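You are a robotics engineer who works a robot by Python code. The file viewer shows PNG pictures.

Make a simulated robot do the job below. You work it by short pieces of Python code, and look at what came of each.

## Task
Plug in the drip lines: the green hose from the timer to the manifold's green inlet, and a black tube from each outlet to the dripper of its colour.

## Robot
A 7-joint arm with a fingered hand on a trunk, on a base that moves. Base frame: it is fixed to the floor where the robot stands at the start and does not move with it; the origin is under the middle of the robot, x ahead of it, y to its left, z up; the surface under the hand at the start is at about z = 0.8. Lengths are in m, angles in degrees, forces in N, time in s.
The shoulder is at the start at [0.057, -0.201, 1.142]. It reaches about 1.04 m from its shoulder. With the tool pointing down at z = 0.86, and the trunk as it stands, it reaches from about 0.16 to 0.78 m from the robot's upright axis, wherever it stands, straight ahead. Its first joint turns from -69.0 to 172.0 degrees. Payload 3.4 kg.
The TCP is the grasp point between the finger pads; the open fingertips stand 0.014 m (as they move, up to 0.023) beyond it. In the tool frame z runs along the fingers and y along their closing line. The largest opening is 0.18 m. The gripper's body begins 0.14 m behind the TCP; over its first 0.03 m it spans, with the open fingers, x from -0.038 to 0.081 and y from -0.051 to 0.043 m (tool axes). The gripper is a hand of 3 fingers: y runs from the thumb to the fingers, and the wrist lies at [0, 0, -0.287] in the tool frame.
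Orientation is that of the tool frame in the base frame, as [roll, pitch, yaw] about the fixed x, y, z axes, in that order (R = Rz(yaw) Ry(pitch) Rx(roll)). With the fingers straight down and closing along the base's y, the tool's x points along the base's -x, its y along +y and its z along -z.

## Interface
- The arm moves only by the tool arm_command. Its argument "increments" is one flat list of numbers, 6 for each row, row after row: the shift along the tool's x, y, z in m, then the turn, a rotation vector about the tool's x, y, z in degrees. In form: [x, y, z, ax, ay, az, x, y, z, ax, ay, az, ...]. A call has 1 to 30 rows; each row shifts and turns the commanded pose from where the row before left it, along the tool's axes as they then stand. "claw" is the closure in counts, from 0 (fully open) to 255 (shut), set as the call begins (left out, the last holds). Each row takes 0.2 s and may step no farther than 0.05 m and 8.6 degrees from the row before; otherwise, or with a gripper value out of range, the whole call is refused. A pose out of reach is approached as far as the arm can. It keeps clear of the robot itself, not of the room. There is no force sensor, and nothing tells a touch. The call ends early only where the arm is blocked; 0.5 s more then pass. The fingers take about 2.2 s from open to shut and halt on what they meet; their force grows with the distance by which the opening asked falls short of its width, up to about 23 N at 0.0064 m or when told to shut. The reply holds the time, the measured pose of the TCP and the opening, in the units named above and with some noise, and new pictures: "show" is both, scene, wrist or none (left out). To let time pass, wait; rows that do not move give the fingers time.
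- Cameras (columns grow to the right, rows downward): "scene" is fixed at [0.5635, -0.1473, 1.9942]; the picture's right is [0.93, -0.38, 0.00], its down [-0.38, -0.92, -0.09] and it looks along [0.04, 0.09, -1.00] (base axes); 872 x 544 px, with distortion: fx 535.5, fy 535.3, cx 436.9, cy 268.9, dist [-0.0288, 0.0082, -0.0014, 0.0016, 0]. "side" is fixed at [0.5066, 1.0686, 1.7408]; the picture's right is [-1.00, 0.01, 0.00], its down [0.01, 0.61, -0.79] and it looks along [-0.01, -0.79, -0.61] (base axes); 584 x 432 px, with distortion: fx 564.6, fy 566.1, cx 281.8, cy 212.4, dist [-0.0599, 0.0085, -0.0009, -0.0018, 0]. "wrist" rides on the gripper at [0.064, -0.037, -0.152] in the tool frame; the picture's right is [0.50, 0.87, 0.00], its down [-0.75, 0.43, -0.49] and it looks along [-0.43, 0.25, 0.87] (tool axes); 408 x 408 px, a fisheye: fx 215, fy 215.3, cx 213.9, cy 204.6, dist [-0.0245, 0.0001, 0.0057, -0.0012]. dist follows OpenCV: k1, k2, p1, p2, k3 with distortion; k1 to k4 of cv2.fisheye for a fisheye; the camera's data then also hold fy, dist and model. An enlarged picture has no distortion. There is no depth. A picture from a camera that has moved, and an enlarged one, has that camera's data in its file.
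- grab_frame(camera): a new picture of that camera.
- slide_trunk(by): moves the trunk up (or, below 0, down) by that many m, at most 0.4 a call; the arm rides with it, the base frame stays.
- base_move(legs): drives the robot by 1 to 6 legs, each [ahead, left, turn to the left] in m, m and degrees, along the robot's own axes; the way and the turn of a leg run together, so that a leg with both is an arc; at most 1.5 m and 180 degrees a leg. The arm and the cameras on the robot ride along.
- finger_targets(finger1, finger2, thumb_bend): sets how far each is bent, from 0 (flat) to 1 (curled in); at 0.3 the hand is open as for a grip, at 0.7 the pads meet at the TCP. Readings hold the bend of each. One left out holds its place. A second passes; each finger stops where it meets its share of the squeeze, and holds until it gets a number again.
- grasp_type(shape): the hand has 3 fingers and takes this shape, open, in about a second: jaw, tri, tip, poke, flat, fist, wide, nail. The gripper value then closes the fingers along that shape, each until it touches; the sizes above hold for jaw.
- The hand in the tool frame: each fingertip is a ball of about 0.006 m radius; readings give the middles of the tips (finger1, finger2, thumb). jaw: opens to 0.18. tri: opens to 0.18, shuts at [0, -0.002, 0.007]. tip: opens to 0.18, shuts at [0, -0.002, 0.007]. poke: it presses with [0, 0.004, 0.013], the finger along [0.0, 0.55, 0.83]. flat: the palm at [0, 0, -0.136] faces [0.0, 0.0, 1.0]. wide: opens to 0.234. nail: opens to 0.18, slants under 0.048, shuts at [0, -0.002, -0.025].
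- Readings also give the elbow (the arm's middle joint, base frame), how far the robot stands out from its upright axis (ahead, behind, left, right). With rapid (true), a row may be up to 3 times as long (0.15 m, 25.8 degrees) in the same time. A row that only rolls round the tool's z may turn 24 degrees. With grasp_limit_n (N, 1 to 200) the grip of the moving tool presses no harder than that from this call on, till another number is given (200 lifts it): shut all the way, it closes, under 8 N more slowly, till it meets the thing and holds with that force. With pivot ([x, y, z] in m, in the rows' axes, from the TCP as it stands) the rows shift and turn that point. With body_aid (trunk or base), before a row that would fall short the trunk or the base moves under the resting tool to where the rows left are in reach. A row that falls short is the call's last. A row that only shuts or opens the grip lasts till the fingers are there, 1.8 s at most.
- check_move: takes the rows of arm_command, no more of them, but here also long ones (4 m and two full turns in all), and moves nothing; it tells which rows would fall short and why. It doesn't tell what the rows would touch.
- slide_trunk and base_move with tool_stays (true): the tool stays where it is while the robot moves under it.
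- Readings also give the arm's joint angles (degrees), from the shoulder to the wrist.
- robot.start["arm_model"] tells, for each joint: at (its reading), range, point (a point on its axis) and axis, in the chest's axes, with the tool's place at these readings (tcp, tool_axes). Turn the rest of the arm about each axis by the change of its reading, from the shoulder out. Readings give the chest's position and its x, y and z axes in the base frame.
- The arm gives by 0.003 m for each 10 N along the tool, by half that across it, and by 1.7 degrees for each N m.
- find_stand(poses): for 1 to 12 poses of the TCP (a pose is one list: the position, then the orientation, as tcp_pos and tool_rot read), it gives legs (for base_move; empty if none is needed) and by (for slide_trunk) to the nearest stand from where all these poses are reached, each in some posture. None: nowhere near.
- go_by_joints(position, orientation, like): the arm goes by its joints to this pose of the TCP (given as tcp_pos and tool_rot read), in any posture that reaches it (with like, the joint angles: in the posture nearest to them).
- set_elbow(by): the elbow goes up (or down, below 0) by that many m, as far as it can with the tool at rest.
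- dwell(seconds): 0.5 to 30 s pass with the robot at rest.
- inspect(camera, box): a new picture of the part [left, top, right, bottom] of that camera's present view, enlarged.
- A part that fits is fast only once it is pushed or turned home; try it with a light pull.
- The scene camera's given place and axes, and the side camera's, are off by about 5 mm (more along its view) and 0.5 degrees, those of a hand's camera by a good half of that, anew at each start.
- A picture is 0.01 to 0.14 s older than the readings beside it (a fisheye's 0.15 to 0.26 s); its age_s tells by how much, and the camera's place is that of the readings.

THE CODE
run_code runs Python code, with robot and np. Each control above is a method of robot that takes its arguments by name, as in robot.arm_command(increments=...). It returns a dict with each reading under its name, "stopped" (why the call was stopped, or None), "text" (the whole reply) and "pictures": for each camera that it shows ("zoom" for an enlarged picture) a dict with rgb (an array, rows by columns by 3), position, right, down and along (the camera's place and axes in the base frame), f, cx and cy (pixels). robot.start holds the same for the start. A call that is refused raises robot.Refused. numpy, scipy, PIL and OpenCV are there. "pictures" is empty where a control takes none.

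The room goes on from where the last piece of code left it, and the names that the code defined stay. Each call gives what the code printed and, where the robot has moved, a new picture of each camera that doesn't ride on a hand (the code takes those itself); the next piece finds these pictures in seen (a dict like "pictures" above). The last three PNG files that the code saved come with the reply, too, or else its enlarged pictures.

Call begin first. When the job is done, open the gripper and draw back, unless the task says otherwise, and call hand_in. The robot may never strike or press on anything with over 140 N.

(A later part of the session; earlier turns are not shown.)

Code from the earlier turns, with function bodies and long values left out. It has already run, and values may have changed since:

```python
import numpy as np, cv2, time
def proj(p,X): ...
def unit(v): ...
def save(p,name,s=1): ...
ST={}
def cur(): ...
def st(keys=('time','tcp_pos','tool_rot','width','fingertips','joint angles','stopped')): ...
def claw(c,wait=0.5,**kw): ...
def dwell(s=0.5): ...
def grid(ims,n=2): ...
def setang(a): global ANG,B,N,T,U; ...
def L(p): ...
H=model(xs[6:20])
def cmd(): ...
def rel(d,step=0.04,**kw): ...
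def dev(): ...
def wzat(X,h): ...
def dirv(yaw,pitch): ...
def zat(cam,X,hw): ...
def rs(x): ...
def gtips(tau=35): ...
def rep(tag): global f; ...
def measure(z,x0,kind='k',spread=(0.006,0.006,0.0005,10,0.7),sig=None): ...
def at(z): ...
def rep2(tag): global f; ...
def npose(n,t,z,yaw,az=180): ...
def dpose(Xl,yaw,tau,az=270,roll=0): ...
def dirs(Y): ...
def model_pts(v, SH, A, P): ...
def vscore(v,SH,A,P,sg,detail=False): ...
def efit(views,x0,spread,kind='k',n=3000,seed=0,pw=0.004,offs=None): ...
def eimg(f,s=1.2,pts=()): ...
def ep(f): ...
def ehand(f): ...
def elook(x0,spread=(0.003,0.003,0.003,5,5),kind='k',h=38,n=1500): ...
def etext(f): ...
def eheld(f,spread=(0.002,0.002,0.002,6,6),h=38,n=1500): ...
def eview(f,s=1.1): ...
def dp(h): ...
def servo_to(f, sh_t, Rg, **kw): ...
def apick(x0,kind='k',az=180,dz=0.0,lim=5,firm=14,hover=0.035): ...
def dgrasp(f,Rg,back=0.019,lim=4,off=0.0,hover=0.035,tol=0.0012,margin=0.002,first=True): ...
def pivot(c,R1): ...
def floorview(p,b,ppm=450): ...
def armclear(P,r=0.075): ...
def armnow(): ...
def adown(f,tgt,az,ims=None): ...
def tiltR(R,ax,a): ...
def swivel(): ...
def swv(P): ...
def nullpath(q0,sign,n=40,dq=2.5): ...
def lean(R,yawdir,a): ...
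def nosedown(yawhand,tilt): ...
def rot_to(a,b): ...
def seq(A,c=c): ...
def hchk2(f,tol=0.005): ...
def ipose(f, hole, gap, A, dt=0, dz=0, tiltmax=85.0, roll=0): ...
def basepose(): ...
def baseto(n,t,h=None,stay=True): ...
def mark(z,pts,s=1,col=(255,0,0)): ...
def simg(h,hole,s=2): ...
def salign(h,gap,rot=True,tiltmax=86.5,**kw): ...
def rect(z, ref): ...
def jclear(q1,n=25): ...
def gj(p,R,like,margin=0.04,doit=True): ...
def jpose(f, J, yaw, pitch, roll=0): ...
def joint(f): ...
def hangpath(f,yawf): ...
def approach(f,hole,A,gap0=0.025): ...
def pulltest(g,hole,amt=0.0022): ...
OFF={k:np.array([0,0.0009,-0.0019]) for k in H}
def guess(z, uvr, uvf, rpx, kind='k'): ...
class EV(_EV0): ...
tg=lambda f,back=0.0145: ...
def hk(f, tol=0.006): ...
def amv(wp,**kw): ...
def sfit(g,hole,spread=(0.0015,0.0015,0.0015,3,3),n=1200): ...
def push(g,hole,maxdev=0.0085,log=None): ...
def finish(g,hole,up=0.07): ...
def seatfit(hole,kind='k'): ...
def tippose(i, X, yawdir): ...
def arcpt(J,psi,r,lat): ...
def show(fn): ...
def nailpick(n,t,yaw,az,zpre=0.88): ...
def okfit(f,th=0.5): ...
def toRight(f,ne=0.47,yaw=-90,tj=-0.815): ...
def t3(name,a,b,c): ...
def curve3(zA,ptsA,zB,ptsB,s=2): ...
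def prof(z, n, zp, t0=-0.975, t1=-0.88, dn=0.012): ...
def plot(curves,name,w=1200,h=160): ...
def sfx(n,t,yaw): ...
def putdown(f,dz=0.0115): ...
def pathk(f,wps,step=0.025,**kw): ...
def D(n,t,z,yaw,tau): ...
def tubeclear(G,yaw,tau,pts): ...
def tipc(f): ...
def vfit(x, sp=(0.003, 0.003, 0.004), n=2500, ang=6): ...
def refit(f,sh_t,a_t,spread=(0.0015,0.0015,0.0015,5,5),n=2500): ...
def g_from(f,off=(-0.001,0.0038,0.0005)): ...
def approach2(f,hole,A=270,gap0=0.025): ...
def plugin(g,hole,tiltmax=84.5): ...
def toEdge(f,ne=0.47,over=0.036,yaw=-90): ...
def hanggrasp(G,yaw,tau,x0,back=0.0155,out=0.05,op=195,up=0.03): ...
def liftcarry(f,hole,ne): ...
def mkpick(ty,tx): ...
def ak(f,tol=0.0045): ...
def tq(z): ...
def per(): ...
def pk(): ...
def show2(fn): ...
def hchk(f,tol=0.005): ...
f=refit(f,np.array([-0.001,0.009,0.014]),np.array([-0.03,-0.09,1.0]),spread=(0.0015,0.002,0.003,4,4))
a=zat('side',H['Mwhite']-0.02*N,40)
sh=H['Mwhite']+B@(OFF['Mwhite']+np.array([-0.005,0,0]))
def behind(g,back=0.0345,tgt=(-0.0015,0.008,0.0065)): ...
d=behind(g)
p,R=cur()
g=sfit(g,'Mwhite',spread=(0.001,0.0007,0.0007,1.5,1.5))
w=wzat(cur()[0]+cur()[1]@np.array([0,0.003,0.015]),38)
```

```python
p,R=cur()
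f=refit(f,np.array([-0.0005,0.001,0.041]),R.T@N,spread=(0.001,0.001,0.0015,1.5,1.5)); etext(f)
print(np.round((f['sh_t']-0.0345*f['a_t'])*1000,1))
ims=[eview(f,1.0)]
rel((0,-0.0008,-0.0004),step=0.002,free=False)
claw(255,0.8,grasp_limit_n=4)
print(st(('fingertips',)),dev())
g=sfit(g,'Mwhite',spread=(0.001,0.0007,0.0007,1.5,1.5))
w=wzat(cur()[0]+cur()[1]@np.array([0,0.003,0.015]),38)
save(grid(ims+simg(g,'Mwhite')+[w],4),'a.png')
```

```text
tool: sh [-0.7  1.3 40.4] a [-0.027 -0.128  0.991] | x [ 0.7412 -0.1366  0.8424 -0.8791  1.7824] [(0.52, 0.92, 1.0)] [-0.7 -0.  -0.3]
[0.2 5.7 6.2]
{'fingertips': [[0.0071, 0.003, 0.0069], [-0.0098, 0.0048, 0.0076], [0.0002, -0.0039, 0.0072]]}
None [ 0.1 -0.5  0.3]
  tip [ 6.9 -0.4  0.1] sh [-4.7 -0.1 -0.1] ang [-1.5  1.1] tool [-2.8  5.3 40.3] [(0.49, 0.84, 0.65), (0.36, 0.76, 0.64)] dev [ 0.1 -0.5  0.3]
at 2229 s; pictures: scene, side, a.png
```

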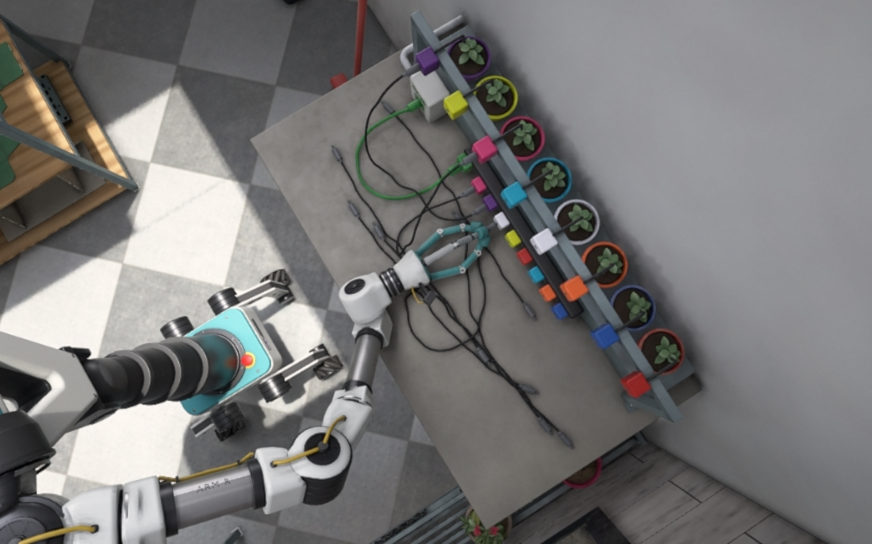

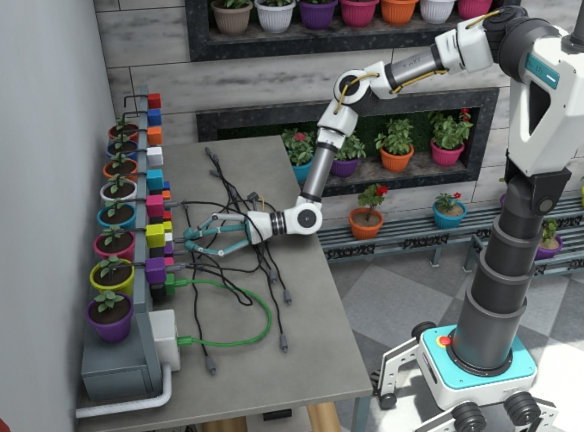

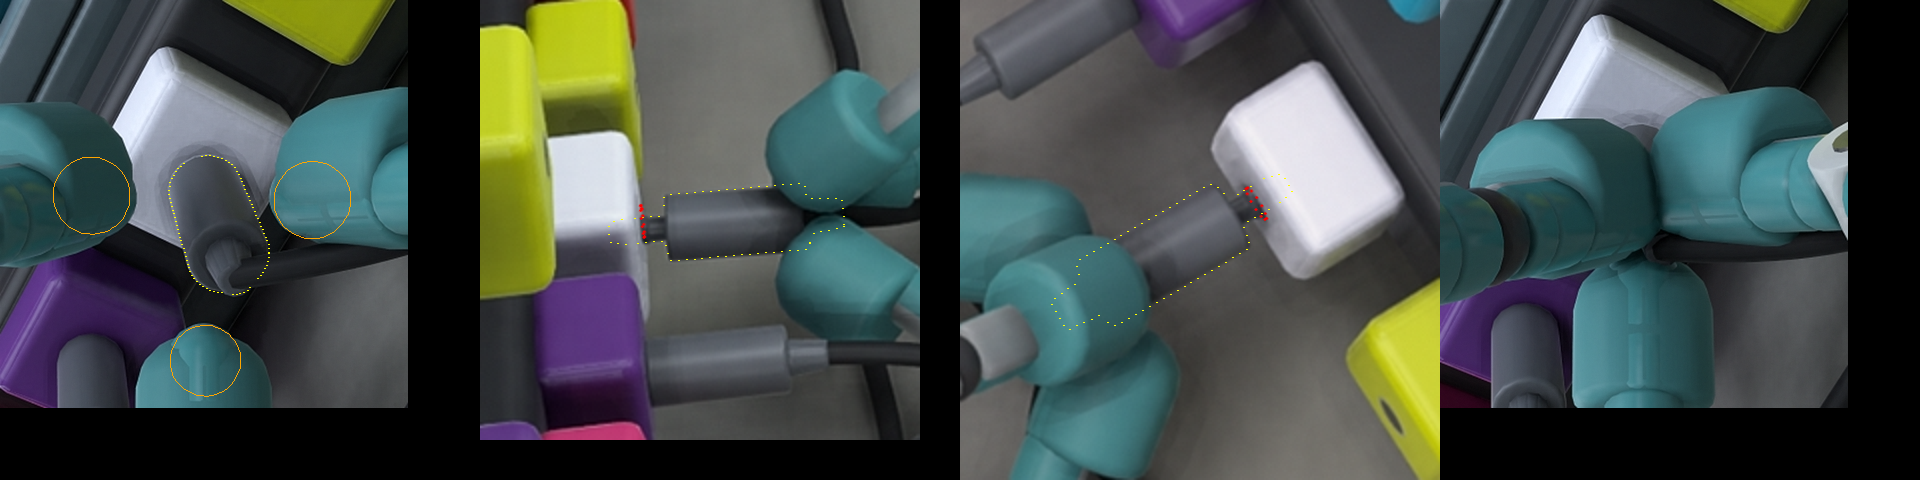

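```python
def shfit(hole,sh0,verbose=True):
    # plug is in the socket: only its depth is free
    p,R=cur()
    sh=H[hole]+B@(OFF[hole]+np.array([sh0,0,0]))
    g=dict(kind='k',st=R.T@(sh-p),at=R.T@N)
    return sfit(g,hole,spread=(0.0014,0.0004,0.0004,1.0,1.0))
rel((0,0,-0.0013),step=0.002,free=False)
claw(255,0.6,grasp_limit_n=14)
s0=-0.0047
for i in range(7):
    rel((0.002,0,0),step=0.002,free=False); dwell(0.5)
    g=shfit('Mwhite',s0+0.0007); s0=g['she'][0]
    print('     ',ST['fingertips'])
    if s0>0.0002 or dev()[0]<-8.5: break
save(grid(simg(g,'Mwhite')),'a.png')
```

```text
tip [ 6.8 -0.4 -0.1] sh [-4.7 -0.1 -0.3] ang [-1.4  1.3] tool [-3.   2.8 40.2] [(0.46, 0.85, 0.65), (0.35, 0.76, 0.64)] dev [-2.1 -0.6 -1.1]
      [[0.0069, 0.0024, 0.0079], [-0.0083, 0.0047, 0.0071], [0.0005, -0.0035, 0.0061]]
  tip [ 7.  -0.4 -0.3] sh [-4.6 -0.  -0.5] ang [-1.7  0.9] tool [-0.9  3.5 40.5] [(0.45, 0.85, 0.65), (0.35, 0.75, 0.64)] dev [-4.1  1.6 -0.6]
      [[0.0069, 0.0024, 0.0079], [-0.0083, 0.0047, 0.0071], [0.0005, -0.0035, 0.0061]]
  tip [ 7.  -0.4 -0.3] sh [-4.6  0.  -0.6] ang [-2.1  1.3] tool [-0.8  3.5 40.3] [(0.46, 0.85, 0.65), (0.35, 0.78, 0.64)] dev [-5.9  1.7 -0.7]
      [[0.0069, 0.0029, 0.008], [-0.0083, 0.0047, 0.0071], [0.0005, -0.0035, 0.0061]]
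  tip [ 6.9 -0.3 -0.4] sh [-4.7  0.1 -0.5] ang [-1.7  0.4] tool [-0.6  3.5 39.9] [(0.4, 0.8, 0.65), (0.34, 0.74, 0.64)] dev [-7.7  1.9 -0.7]
      [[0.0065, 0.0017, 0.0087], [-0.0083, 0.0047, 0.0071], [0.0005, -0.0035, 0.0061]]
  tip [ 8.4  0.1 -0.4] sh [-3.2  0.3 -0.4] ang [-0.8 -0.1] tool [-2.3  1.6 41.5] [(0.32, 0.77, 0.67), (0.27, 0.86, 0.65)] dev [-10.    0.6  -2.3]
      [[0.0065, 0.0017, 0.0087], [-0.0091, 0.0055, 0.0066], [0.0, -0.0019, 0.0055]]
at 2236 s; pictures: scene, side, a.png
```

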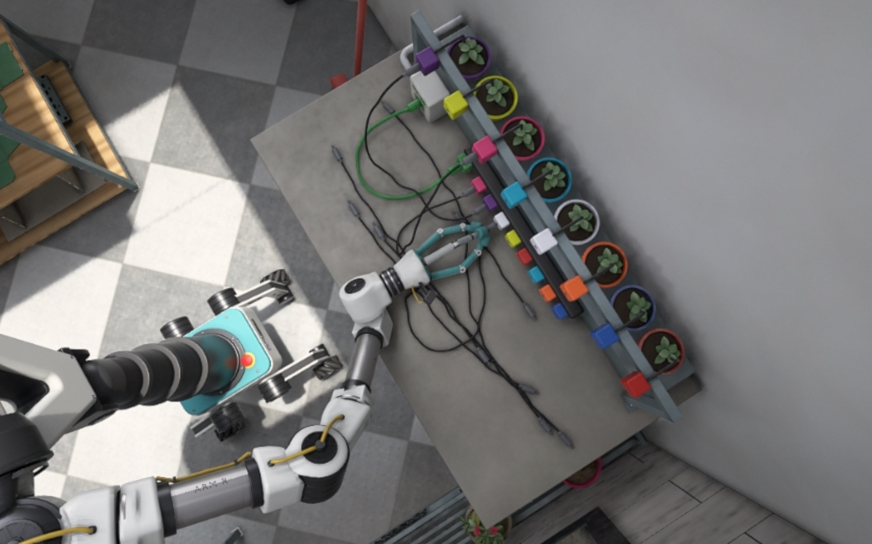

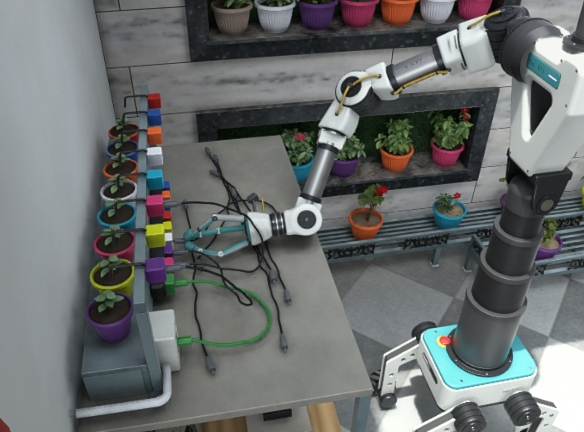

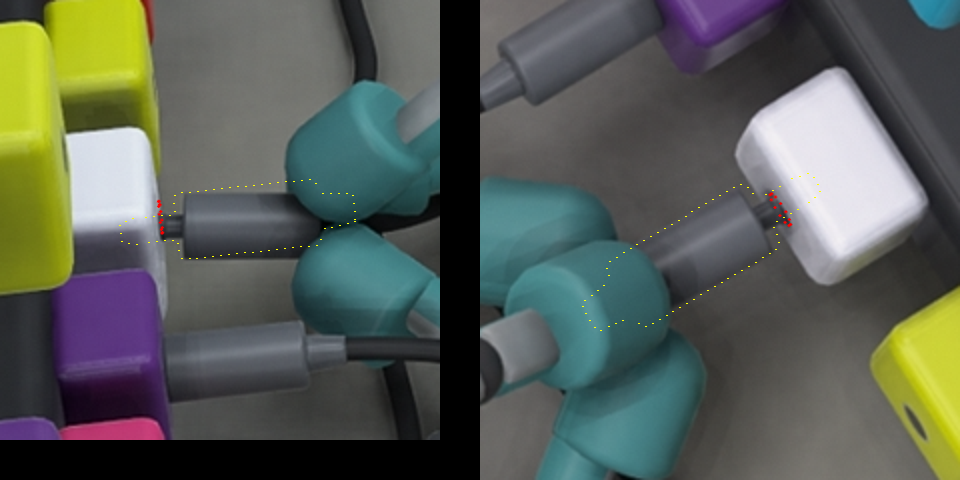

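```python
rel((-0.005,0,0.001),step=0.003,free=False); dwell(0.5); print(dev(),ST['fingertips'])
rel((-0.0045,0,0.0005),step=0.003,free=False); dwell(0.5); print(dev(),ST['fingertips'])
g=shfit('Mwhite',-0.0047); ims=simg(g,'Mwhite')
claw(222,0.8,grasp_limit_n=200); print(dev(),ST['fingertips'])
g=shfit('Mwhite',-0.0047); ims+=simg(g,'Mwhite')
save(grid(ims,4),'a.png')
```

```text
[-5.1  0.5 -2.9] [[0.0065, 0.0017, 0.0087], [-0.0091, 0.0055, 0.0066], [0.0, -0.0019, 0.0055]]
[ 0.7  1.  -1.9] [[0.0065, 0.0017, 0.0087], [-0.0091, 0.0055, 0.0066], [0.0001, -0.0024, 0.0068]]
  tip [ 7.  -0.3 -0. ] sh [-4.5  0.  -0.1] ang [-1.5  0.6] tool [-1.4  3.4 39.2] [(0.48, 0.85, 0.65), (0.36, 0.74, 0.64)] dev [ 0.7  1.  -1.9]
[ 1.1  0.9 -1.6] [[0.0154, 0.0098, 0.0069], [-0.0162, 0.0085, 0.0071], [-0.0003, -0.018, 0.0072]]
  tip [ 7.  -0.5 -0.2] sh [-4.6 -0.2 -0.4] ang [-1.2  0.8] tool [-1.2  4.  38.8] [(0.53, 0.92, 0.85), (0.36, 0.68, 0.57)] dev [ 1.1  0.9 -1.6]
at 2241 s; pictures: scene, side, a.png
```

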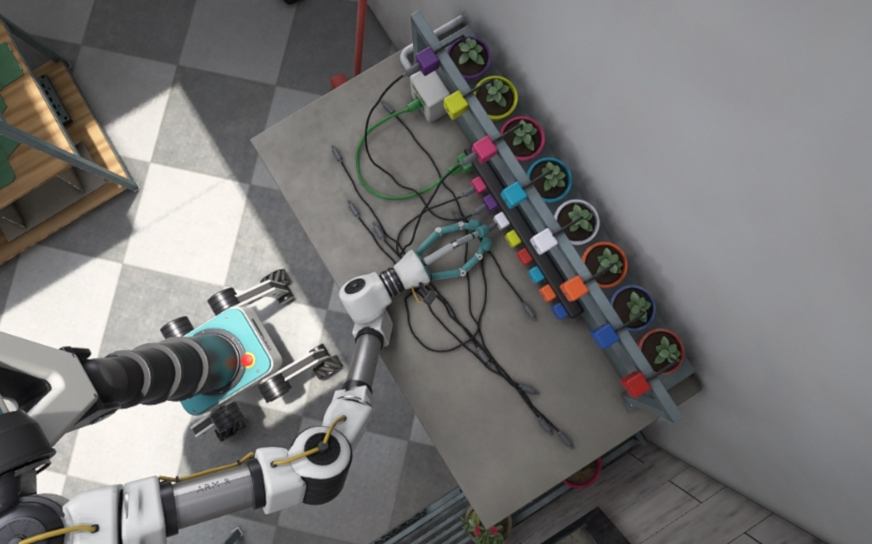

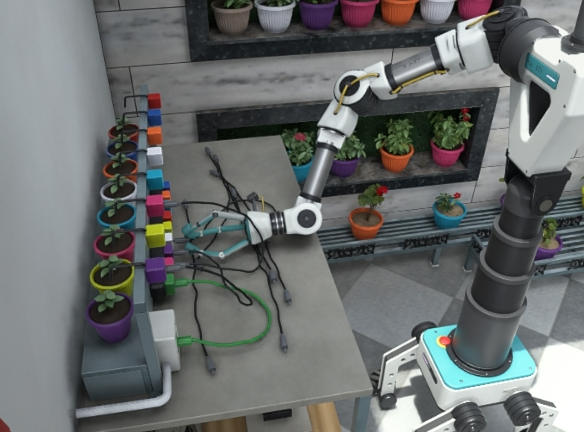

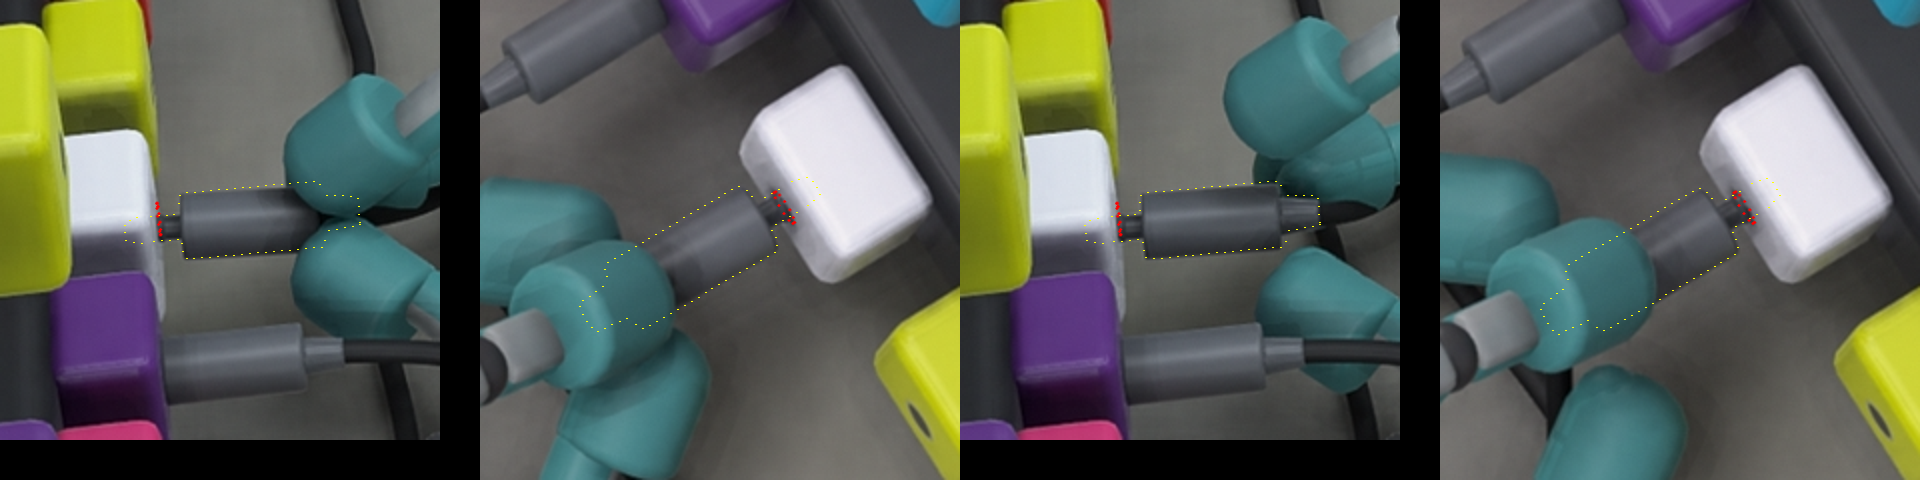

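```python
def shfit(hole,sh0,ang=(0,0),sa=2.5):
    p,R=cur()
    a=B@dirv(*ang)
    sh=H[hole]+B@(OFF[hole]+np.array([sh0,0,0]))
    g=dict(kind='k',st=R.T@(sh-p),at=R.T@a)
    return sfit(g,hole,spread=(0.0014,0.0004,0.0004,sa,sa),n=1800)
print(dirv(10,5))
seatfit('Mpurple')
print(behind(g))
rel((-0.0015,0,0),step=0.002,free=False); dwell(0.5)
claw(255,0.8,grasp_limit_n=3); claw(255,0.5,grasp_limit_n=7)
g=shfit('Mwhite',-0.0046); print(ST['fingertips'], L(cur()[0]))
P0=L(cur()[0])
for i in range(3):
    e=P0-L(cur()[0])
    rel((0.002,0.7*e[1],0.7*e[2]),step=0.003,free=False); dwell(0.5)
    g=shfit('Mwhite',g['she'][0],g['x'][3:5]); print('    ',np.round((L(cur()[0])-P0)*1000,1),ST['fingertips'])
save(grid(simg(g,'Mwhite')),'a.png')
```

```text
[0.9372 0.3377 0.0872]
seat Mpurple [ 1.1 -0.7  0.5] [-0.8  0.8] [(0.56, 0.78, 0.89), (0.49, 0.91, 1.0)]
[-0.002  -0.0017  0.0008]
  tip [ 6.5  2.  -0.4] sh [-4.9  0.3 -0.4] ang [ 8.4 -0.1] tool [-2.8  6.7 39.8] [(0.31, 0.75, 0.64), (0.24, 0.66, 0.64)] dev [ 1.5 -0.1  1.2]
[[0.0056, 0.004, 0.0089], [-0.0101, 0.0058, 0.0071], [0.0001, -0.001, 0.0079]] [ 0.7024 -0.1356  0.8507]
  tip [ 4.4  4.4 -0.4] sh [-6.6  0.7 -0.3] ang [18.8 -0.6] tool [-3.   6.2 37.8] [(0.28, 0.62, 0.61), (0.23, 0.63, 0.63)] dev [-0.3  0.   0.5]
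     [ 0.2  0.2 -0.7] [[0.0056, 0.004, 0.0089], [-0.0101, 0.0058, 0.0071], [0.0001, -0.001, 0.0079]]
  tip [ 2.4  6.8 -1.3] sh [-7.6  1.  -0.8] ang [30.1 -2.6] tool [-3.1  6.9 36.7] [(0.25, 0.57, 0.61), (0.2, 0.53, 0.63)] dev [-2.2  0.2  0.2]
     [ 0.3  0.2 -0.5] [[0.0056, 0.004, 0.0089], [-0.0101, 0.0058, 0.0071], [0.0002, -0.0011, 0.0073]]
  tip [ 0.4  7.9 -0.7] sh [-8.5  0.4 -0.1] ang [39.8 -2.7] tool [-1.8  5.6 37.2] [(0.21, 0.43, 0.67), (0.19, 0.39, 0.75)] dev [-5.6  1.1 -0.7]
     [-1.  1. -1.] [[0.0056, 0.004, 0.0089], [-0.0101, 0.0058, 0.0071], [0.0002, -0.0011, 0.0073]]
at 2248 s; pictures: scene, side, a.png
```

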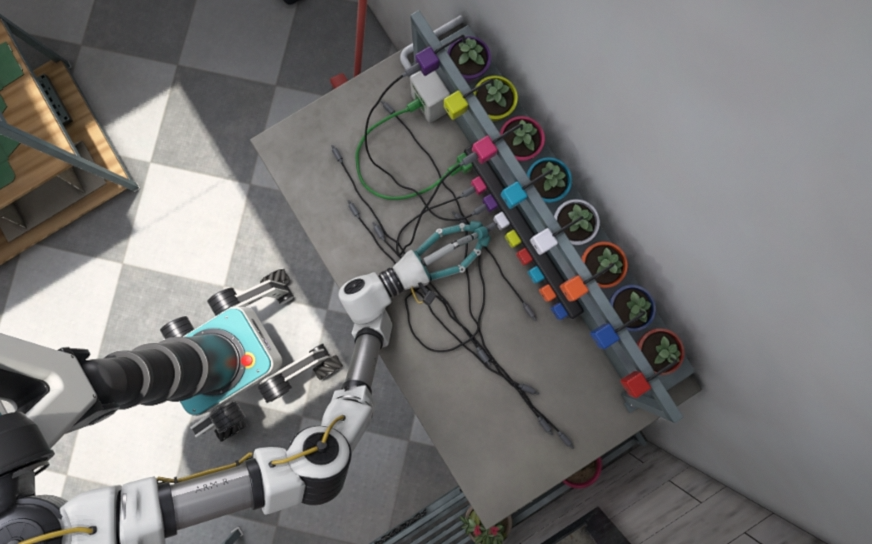

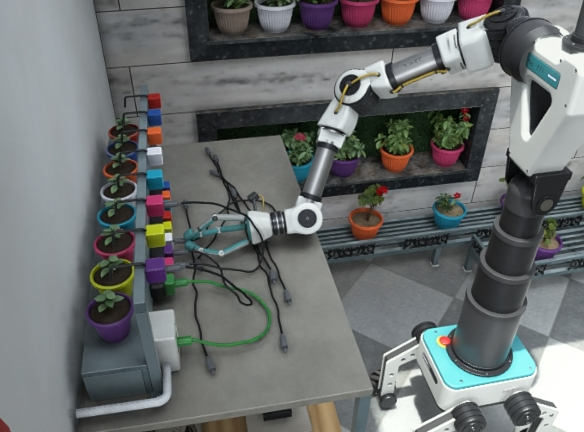

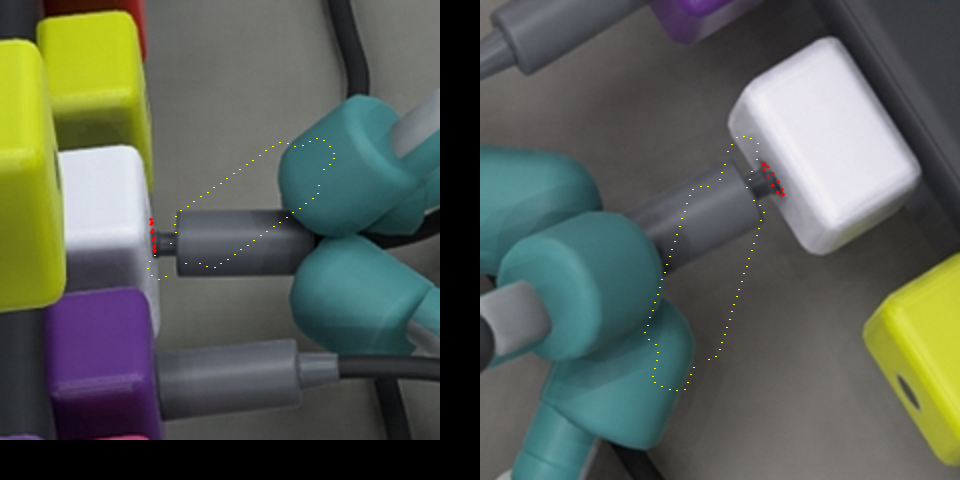

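```python
def shfit(hole,sh0,ang=(0,0),sa=2.5):
    p,R=cur()
    a=dirv(*ang)
    sh=H[hole]+B@(OFF[hole]+np.array([sh0,0,0]))
    g=dict(kind='k',st=R.T@(sh-p),at=R.T@a)
    return sfit(g,hole,spread=(0.0014,0.0004,0.0004,sa,sa),n=1800)
g=shfit('Mwhite',-0.0046,(0,3))
ims=simg(g,'Mwhite')
rel((0,0,0.0015),step=0.002,free=False); dwell(0.6)
g=shfit('Mwhite',g['she'][0],g['x'][3:5]); print('    ',np.round((L(cur()[0])-P0)*1000,1),ST['fingertips'])
save(grid(ims+simg(g,'Mwhite'),4),'a.png')
```

```text
tip [ 7.  -0.5  0.1] sh [-4.6  0.1 -0.5] ang [-2.9  2.6] tool [-1.6  5.6 41.2] [(0.47, 0.83, 0.65), (0.35, 0.77, 0.64)] dev [-5.6  1.1 -0.7]
  tip [ 6.9 -0.6  0.2] sh [-4.7  0.1 -0.3] ang [-3.4  2.6] tool [-1.7  5.7 41.1] [(0.48, 0.86, 0.65), (0.36, 0.78, 0.64)] dev [-5.6  1.  -1.9]
     [-1.1  0.9 -0.7] [[0.0056, 0.004, 0.0089], [-0.0101, 0.0058, 0.0071], [0.0002, -0.0011, 0.0073]]
at 2250 s; pictures: scene, side, a.png
```

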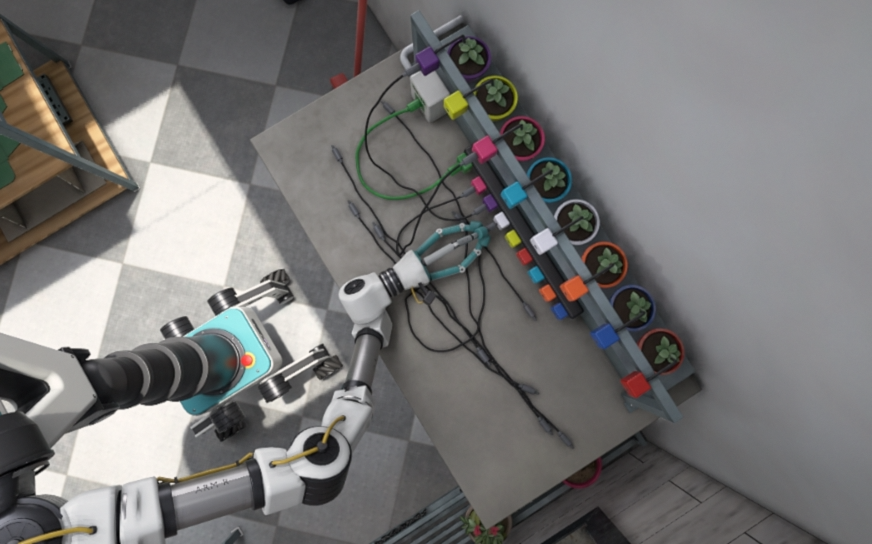

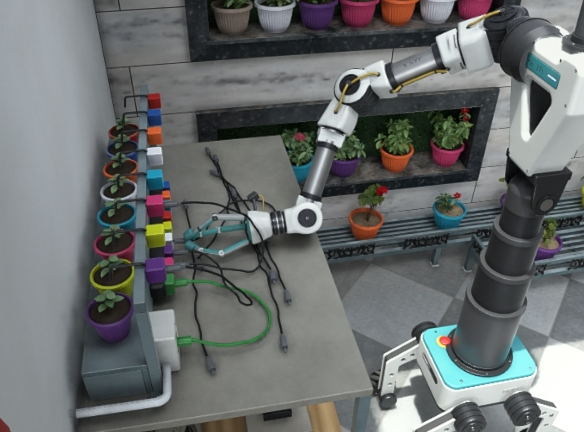

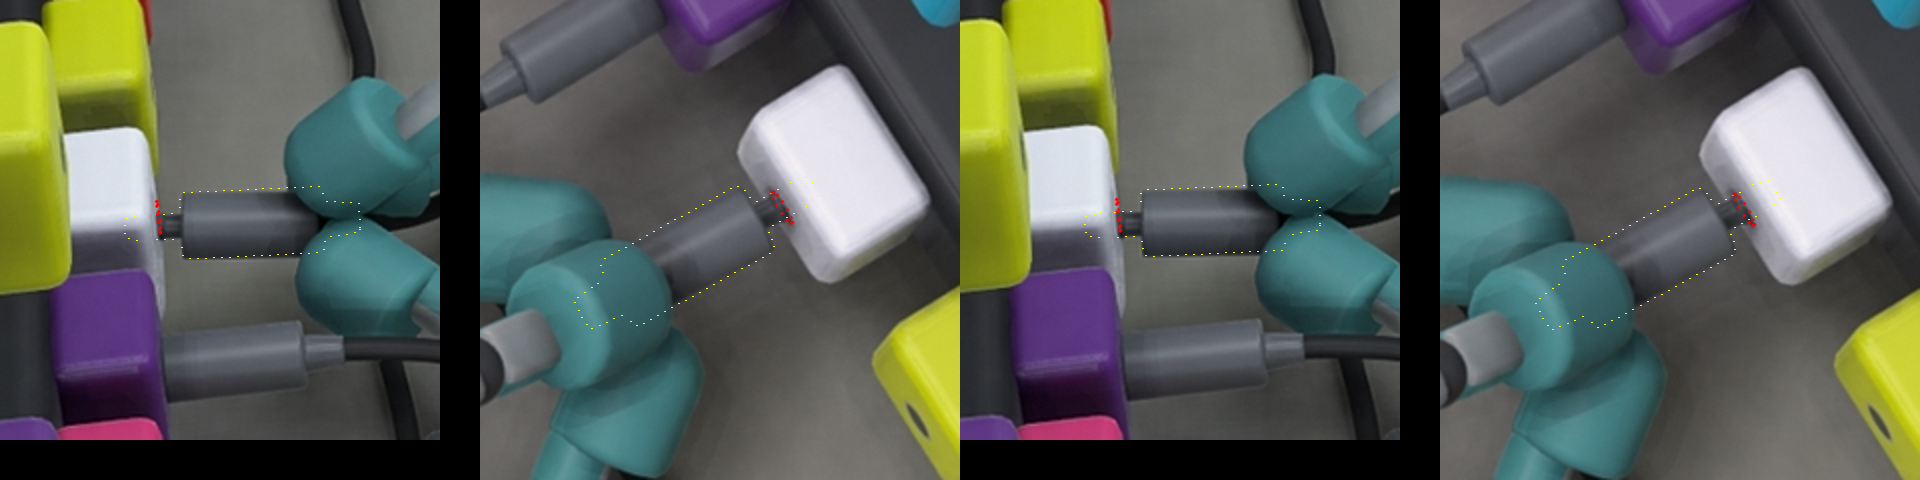

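```python
def steer(hole,g,iters=6,load=6.0,ref=(-0.8,0.8),maxlat=0.0012):
    for i in range(iters):
        ya,pi=g['x'][3]-ref[0],g['x'][4]-ref[1]
        dt=np.clip(0.040*np.radians(ya)*0.9,-maxlat,maxlat); dz=np.clip(0.040*np.radians(pi)*0.9,-maxlat,maxlat)
        dn=np.clip((load+dev()[0])/1000,-0.002,0.002)
        rel((dn,dt,dz),step=0.004,free=False); dwell(0.5)
        g=shfit(hole,g['she'][0]+0.0003,g['x'][3:5]*0.7)
        if g['she'][0]>0.0: break
    return g
g=steer('Mwhite',g,5)
save(grid(simg(g,'Mwhite'),2),'a.png')
```

```text
tip [ 6.9 -0.6  0.2] sh [-4.7  0.1 -0.2] ang [-3.5  1.7] tool [-3.2  5.1 41.2] [(0.49, 0.85, 0.65), (0.35, 0.79, 0.64)] dev [-6.2  0.6 -3.3]
  tip [ 7.  -0.6  0. ] sh [-4.6 -0.  -0.2] ang [-3.   1.1] tool [-3.4  5.5 41.3] [(0.48, 0.83, 0.65), (0.36, 0.79, 0.64)] dev [-5.9  1.4 -3.4]
  tip [ 7.  -0.6 -0. ] sh [-4.5 -0.1 -0.2] ang [-2.8  0.9] tool [-2.5  5.8 41.1] [(0.48, 0.84, 0.65), (0.35, 0.78, 0.64)] dev [-5.7  3.7 -3.4]
  tip [ 7.  -1.  -0.3] sh [-4.5 -0.6 -0.3] ang [-2. -0.] tool [-4.1  7.1 40.9] [(0.49, 0.86, 0.65), (0.33, 0.76, 0.64)] dev [-5.8  2.7 -2.2]
  tip [ 7.1 -0.9 -0.3] sh [-4.5 -0.6 -0.3] ang [-1.8  0.1] tool [-3.7  5.8 41.4] [(0.48, 0.86, 0.65), (0.32, 0.77, 0.64)] dev [-6.5  3.9 -3.1]
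at 2255 s; pictures: scene, side, a.png
```

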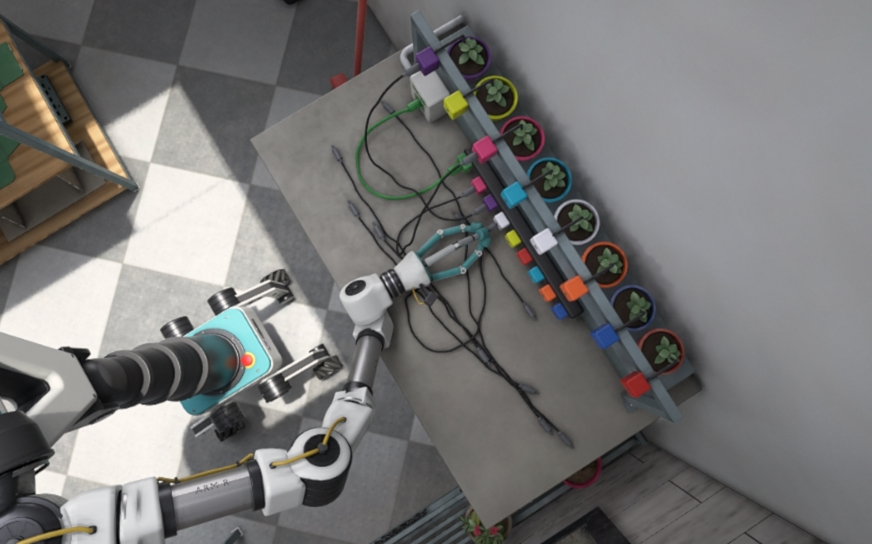

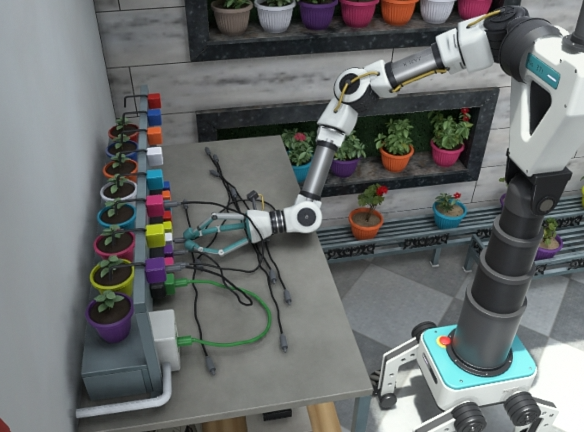

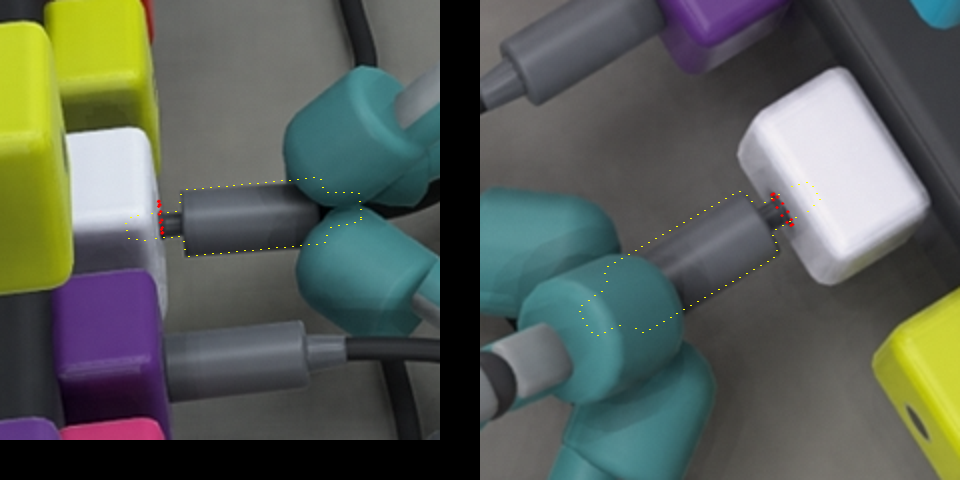

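```python
def nullpush(hole,g,loads,k=0.8):
    for ld in loads:
        d=dev()
        rel((np.clip((ld+d[0])/1000,-0.004,0.0025),k*d[1]/1000,k*d[2]/1000),step=0.006,free=False); dwell(0.5)
        g=shfit(hole,g['she'][0]+0.0003,g['x'][3:5]*0.7)
        print('      ',ST['fingertips'])
        if g['she'][0]>0.0: break
    return g
g=nullpush('Mwhite',g,[5,6,7,8.5,10])
save(grid(simg(g,'Mwhite'),2),'a.png')
```

```text
tip [ 7.1 -1.  -0.4] sh [-4.5 -0.4 -0.5] ang [-2.6  0.5] tool [-2.9  5.  39.4] [(0.47, 0.86, 0.65), (0.34, 0.77, 0.64)] dev [-3.1  1.8 -1.9]
       [[0.0064, 0.0043, 0.0078], [-0.0104, 0.0063, 0.0073], [-0.0002, 0.0002, 0.0068]]
  tip [ 7.1 -1.  -0.2] sh [-4.4 -0.3 -0.6] ang [-3.5  1.6] tool [-3.   5.3 40. ] [(0.46, 0.85, 0.65), (0.33, 0.79, 0.63)] dev [-6.2  0.6 -0.1]
       [[0.0064, 0.0043, 0.0078], [-0.0104, 0.0063, 0.0073], [-0.0003, -0.0014, 0.0066]]
  tip [ 7.2 -1.  -0.5] sh [-4.4 -0.2 -0.8] ang [-4.   1.1] tool [-2.8  5.5 39.8] [(0.45, 0.83, 0.65), (0.33, 0.79, 0.63)] dev [-6.8  0.4 -0.1]
       [[0.0064, 0.0043, 0.0078], [-0.0104, 0.0063, 0.0073], [-0.0003, -0.0014, 0.0066]]
  tip [ 7.5 -1.2 -0.4] sh [-4.1 -0.3 -0.7] ang [-4.4  1.6] tool [-3.3  3.8 40.5] [(0.46, 0.85, 0.65), (0.33, 0.8, 0.63)] dev [-9.  -0.7 -1.5]
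       [[0.0064, 0.0043, 0.0078], [-0.0104, 0.0063, 0.0073], [-0.0003, -0.0014, 0.0066]]
  tip [ 7.2 -1.3 -0.5] sh [-4.4 -0.3 -0.8] ang [-4.9  1.3] tool [-3.6  4.7 38.8] [(0.45, 0.84, 0.64), (0.33, 0.8, 0.63)] dev [-8.5 -0.5  0.2]
       [[0.0064, 0.0043, 0.0078], [-0.0104, 0.0063, 0.0073], [-0.0003, -0.0014, 0.0066]]
at 2260 s; pictures: scene, side, a.png
```

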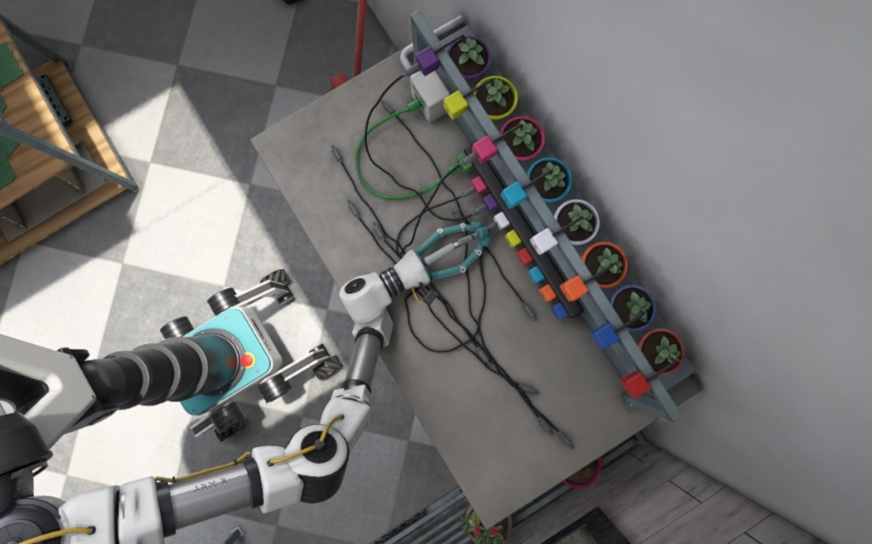

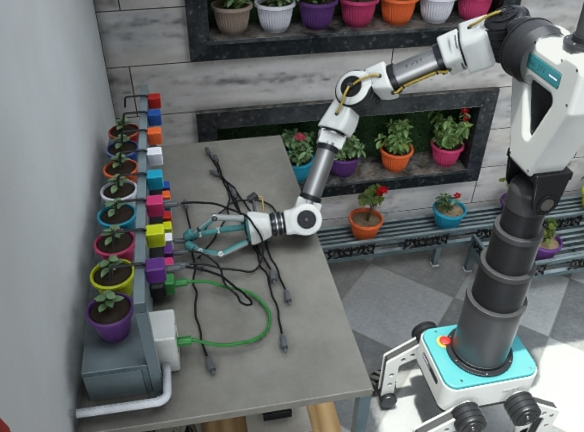

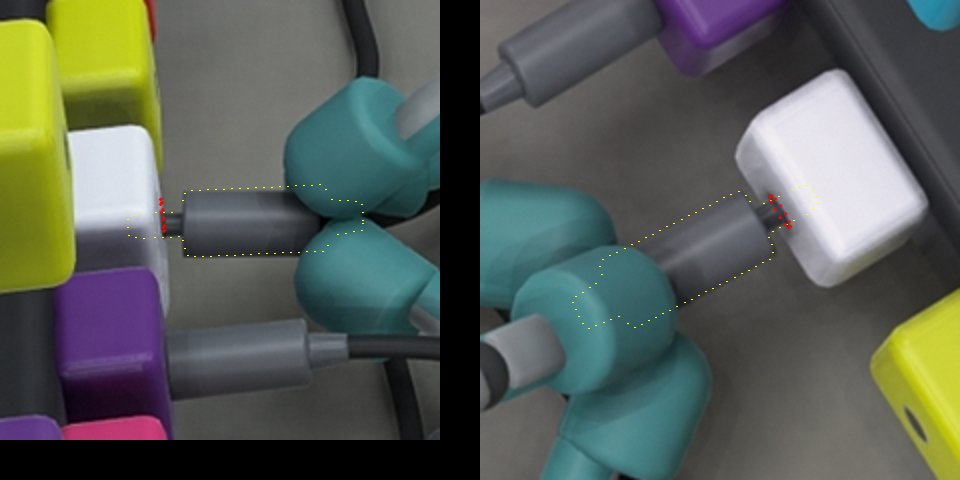

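```python
def stp(dn,dt=0,dz=0,hole='Mwhite'):
    global g
    rel((dn/1000,dt/1000,dz/1000),step=0.005,free=False); dwell(0.5)
    g=shfit(hole,g['she'][0]+0.3*dn/1000*0,g['x'][3:5]*0.7)
stp(-4.5); stp(-4); stp(-1.5,-1.5,0.5); stp(-1.5,-1.0,0)
print(ST['fingertips'])
save(grid(simg(g,'Mwhite'),2),'a.png')
```

```text
tip [ 7.1 -1.  -0.6] sh [-4.4 -0.1 -0.8] ang [-4.4  1.2] tool [-3.8  4.7 38.9] [(0.44, 0.82, 0.65), (0.33, 0.8, 0.63)] dev [-4.2 -0.4  0.1]
  tip [ 7.1 -1.  -0.2] sh [-4.4 -0.3 -0.6] ang [-3.5  1.7] tool [-3.5  3.8 39.6] [(0.46, 0.84, 0.65), (0.33, 0.81, 0.63)] dev [-1.  -0.3 -0.4]
  tip [ 7.1 -1.  -0.4] sh [-4.5 -0.5 -0.5] ang [-2.1  0.7] tool [-4.6  5.3 41.7] [(0.46, 0.86, 0.65), (0.32, 0.78, 0.64)] dev [-1.6 -0.1  0.8]
  tip [ 7.  -1.1  0.1] sh [-4.6 -0.4 -0. ] ang [-3.5  1. ] tool [-6.   2.6 41.6] [(0.48, 0.89, 0.67), (0.29, 0.75, 0.64)] dev [-0.4 -0.3 -1.4]
[[0.0052, 0.0024, 0.0077], [-0.0101, 0.0037, 0.006], [0.0003, -0.0022, 0.0073]]
at 2264 s; pictures: scene, side, a.png
```

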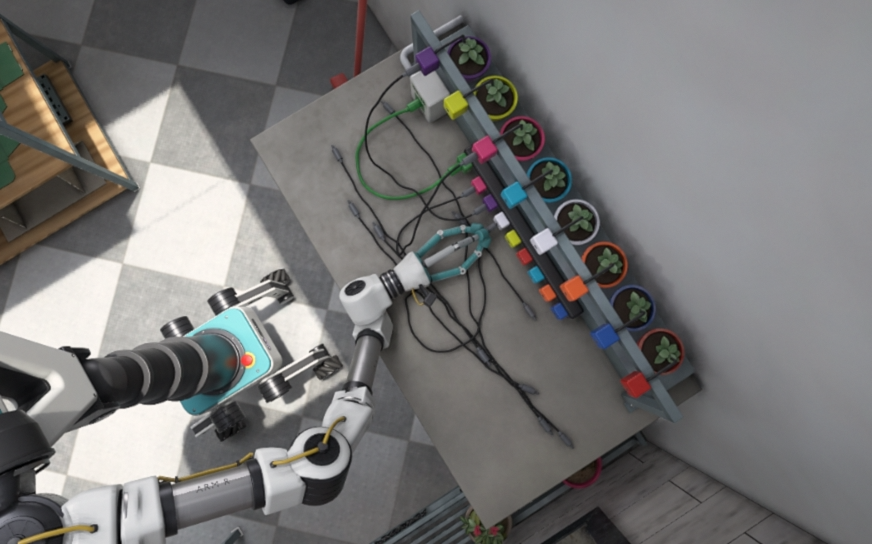

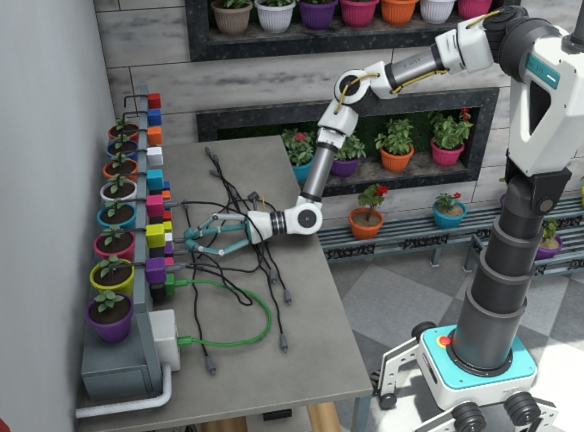

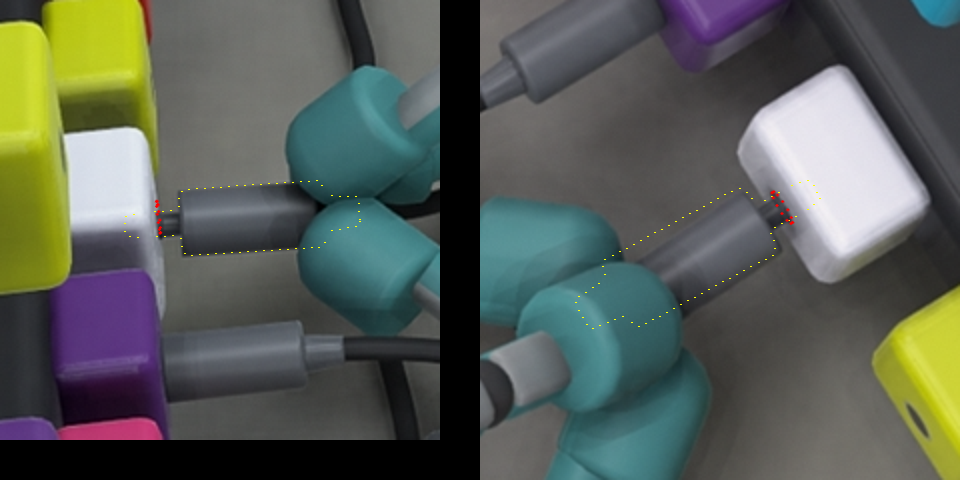

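```python
from scipy.ndimage import map_coordinates
def edges(hole,sh0,ds=(0.004,0.007,0.010,0.013,0.016),show=False):
    C=H[hole]+B@OFF[hole]
    out=[];ims=[]
    zs={'side':zat('side',C-0.02*N,49),'scene':zat('scene',C-0.02*N,73)}
    dirs=[];offs=[]
    for cam,z in zs.items():
        v=unit(C-np.array(z['position'])); u=unit(np.cross(N,v))
        if (B.T@u)[1]<0: u=-u
        im=z['rgb'].astype(float).mean(2)
        o=[]
        for d in ds:
            prof=0
            s=np.arange(-0.012,0.01201,0.0001)
            for dd in (-0.001,0,0.001):
                X=C+(sh0-d+dd)*N+s[:,None]*u
                uv=np.array([proj(z,x) for x in X[::40]])
                uu=np.interp(s,s[::40],uv[:,0]); vv=np.interp(s,s[::40],uv[:,1])
                prof=prof+map_coordinates(im,[vv,uu],order=1)/3
            gr=np.gradient(np.convolve(prof,np.ones(5)/5,'same'))
            best=None
            for c in range(-35,36):
                i0=120+c-69;i1=120+c+69
                sc_=np.sqrt(abs(gr[i0-2:i0+3]).max()*abs(gr[i1-2:i1+3]).max())+0.3*(abs(gr[i0])+abs(gr[i1]))
                if best is None or sc_>best[0]: best=(sc_,c)
            o.append(best[1]*0.1)
        dirs.append((B.T@u)[1:]); offs.append(o); ims.append(z)
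    A=np.array(dirs); tz=np.linalg.solve(A,np.array(offs))
    dsm=np.array(ds)*1000
    pt=np.polyfit(dsm,tz[0],1); pz=np.polyfit(dsm,tz[1],1)
    print('  edges side',np.round(offs[0],1),'scene',np.round(offs[1],1),'-> at shoulder t,z',np.round([pt[1],pz[1]],2),'yaw,pitch',np.round([-np.degrees(pt[0]),-np.degrees(pz[0])],1))
    return dict(t=pt[1],z=pz[1],yaw=-np.degrees(pt[0]),pitch=-np.degrees(pz[0]),ims=ims)
e=edges('Mpurple',0.001,ds=(0.008,0.012,0.016,0.020,0.024))
e=edges('Mpink',0.001,ds=(0.008,0.012,0.016,0.020,0.024))
e=edges('Mwhite',-0.0045,ds=(0.003,0.006,0.009,0.012,0.015,0.018))
save(grid(e['ims']),'a.png')
```

```text
edges side [-0.4 -0.3 -0.3 -0.3 -0.2] scene [-0.4 -0.4 -0.4 -0.3 -0.3] -> at shoulder t,z [-0.51  0.17] yaw,pitch [-0.5  0.3]
  edges side [2.2 1.5 2.5 2.2 1.8] scene [-0.3 -0.3 -0.3 -0.3 -0.2] -> at shoulder t,z [ 0.1 -2.7] yaw,pitch [-0.2 -0.4]
  edges side [0.1 0.3 0.4 0.6 0.6 0.8] scene [-1.2 -1.3 -1.2 -1.3 -1.3 -1.7] -> at shoulder t,z [-1.   -0.83] yaw,pitch [1.1 4.1]
at 2264 s; pictures: a.png
```

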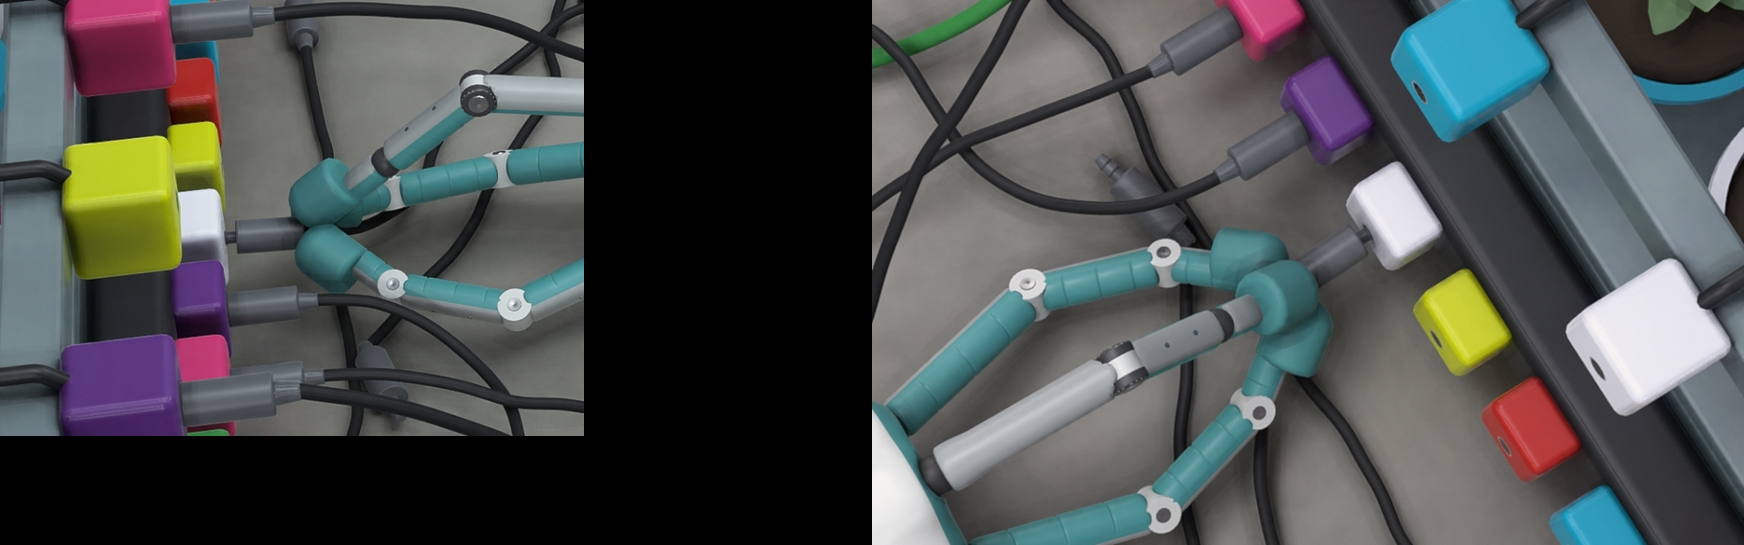

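```python
DS=(0.003,0.006,0.009,0.012,0.015,0.018)
def stp(dn,dt=0,dz=0,hole='Mwhite'):
    global g,e
    rel((dn/1000,dt/1000,dz/1000),step=0.005,free=False); dwell(0.5)
    g=shfit(hole,g['she'][0],(e['yaw'],e['pitch']),sa=1.0)
    e=edges(hole,g['she'][0],DS)
for i in range(3):
    stp(0,np.clip((e['yaw']+0.5)*0.7,-1.5,1.5),np.clip((e['pitch']-0.3)*0.7,-2,2))
print(ST['fingertips'])
```

```text
tip [ 7.7 -0.4  0.3] sh [-3.8 -0.5 -0.4] ang [0.8 3.6] tool [-5.5  5.2 42.3] [(0.48, 0.85, 0.65), (0.34, 0.83, 0.65)] dev [ 0. -1. -1.]
  edges side [0.3 0.4 0.6 0.8 0.9 1.1] scene [-0.8 -0.9 -0.8 -0.8 -0.8 -1.1] -> at shoulder t,z [-0.69 -0.71] yaw,pitch [0.3 4.2]
  tip [ 7.6 -0.3  0.6] sh [-3.9 -0.3 -0.3] ang [0.1 4.3] tool [-4.1  7.3 42.3] [(0.48, 0.79, 0.65), (0.35, 0.83, 0.67)] dev [ 0.2  0.2 -0.8]
  edges side [0.4 0.6 0.7 1.  1.1 1.3] scene [-0.5 -0.5 -0.3 -0.3 -0.5 -0.4] -> at shoulder t,z [-0.41 -0.62] yaw,pitch [-0.6  3.9]
  tip [ 7.6 -0.4  0.5] sh [-4.  -0.2 -0.2] ang [-0.9  3.3] tool [-5.   9.6 42.7] [(0.47, 0.83, 0.67), (0.35, 0.81, 0.65)] dev [-0.2 -0.6 -0.4]
  edges side [0.3 0.4 0.6 0.7 0.9 1. ] scene [-0.3 -0.3 -0.2  0.  -0.1  0. ] -> at shoulder t,z [-0.34 -0.46] yaw,pitch [-1.5  2.4]
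[[0.0063, 0.0046, 0.0086], [-0.0064, 0.0016, 0.0065], [-0.0001, 0.0022, 0.0073]]
at 2268 s; pictures: scene, side, 4155_zoom.png, 4156_zoom.png, 4157_zoom.png
```

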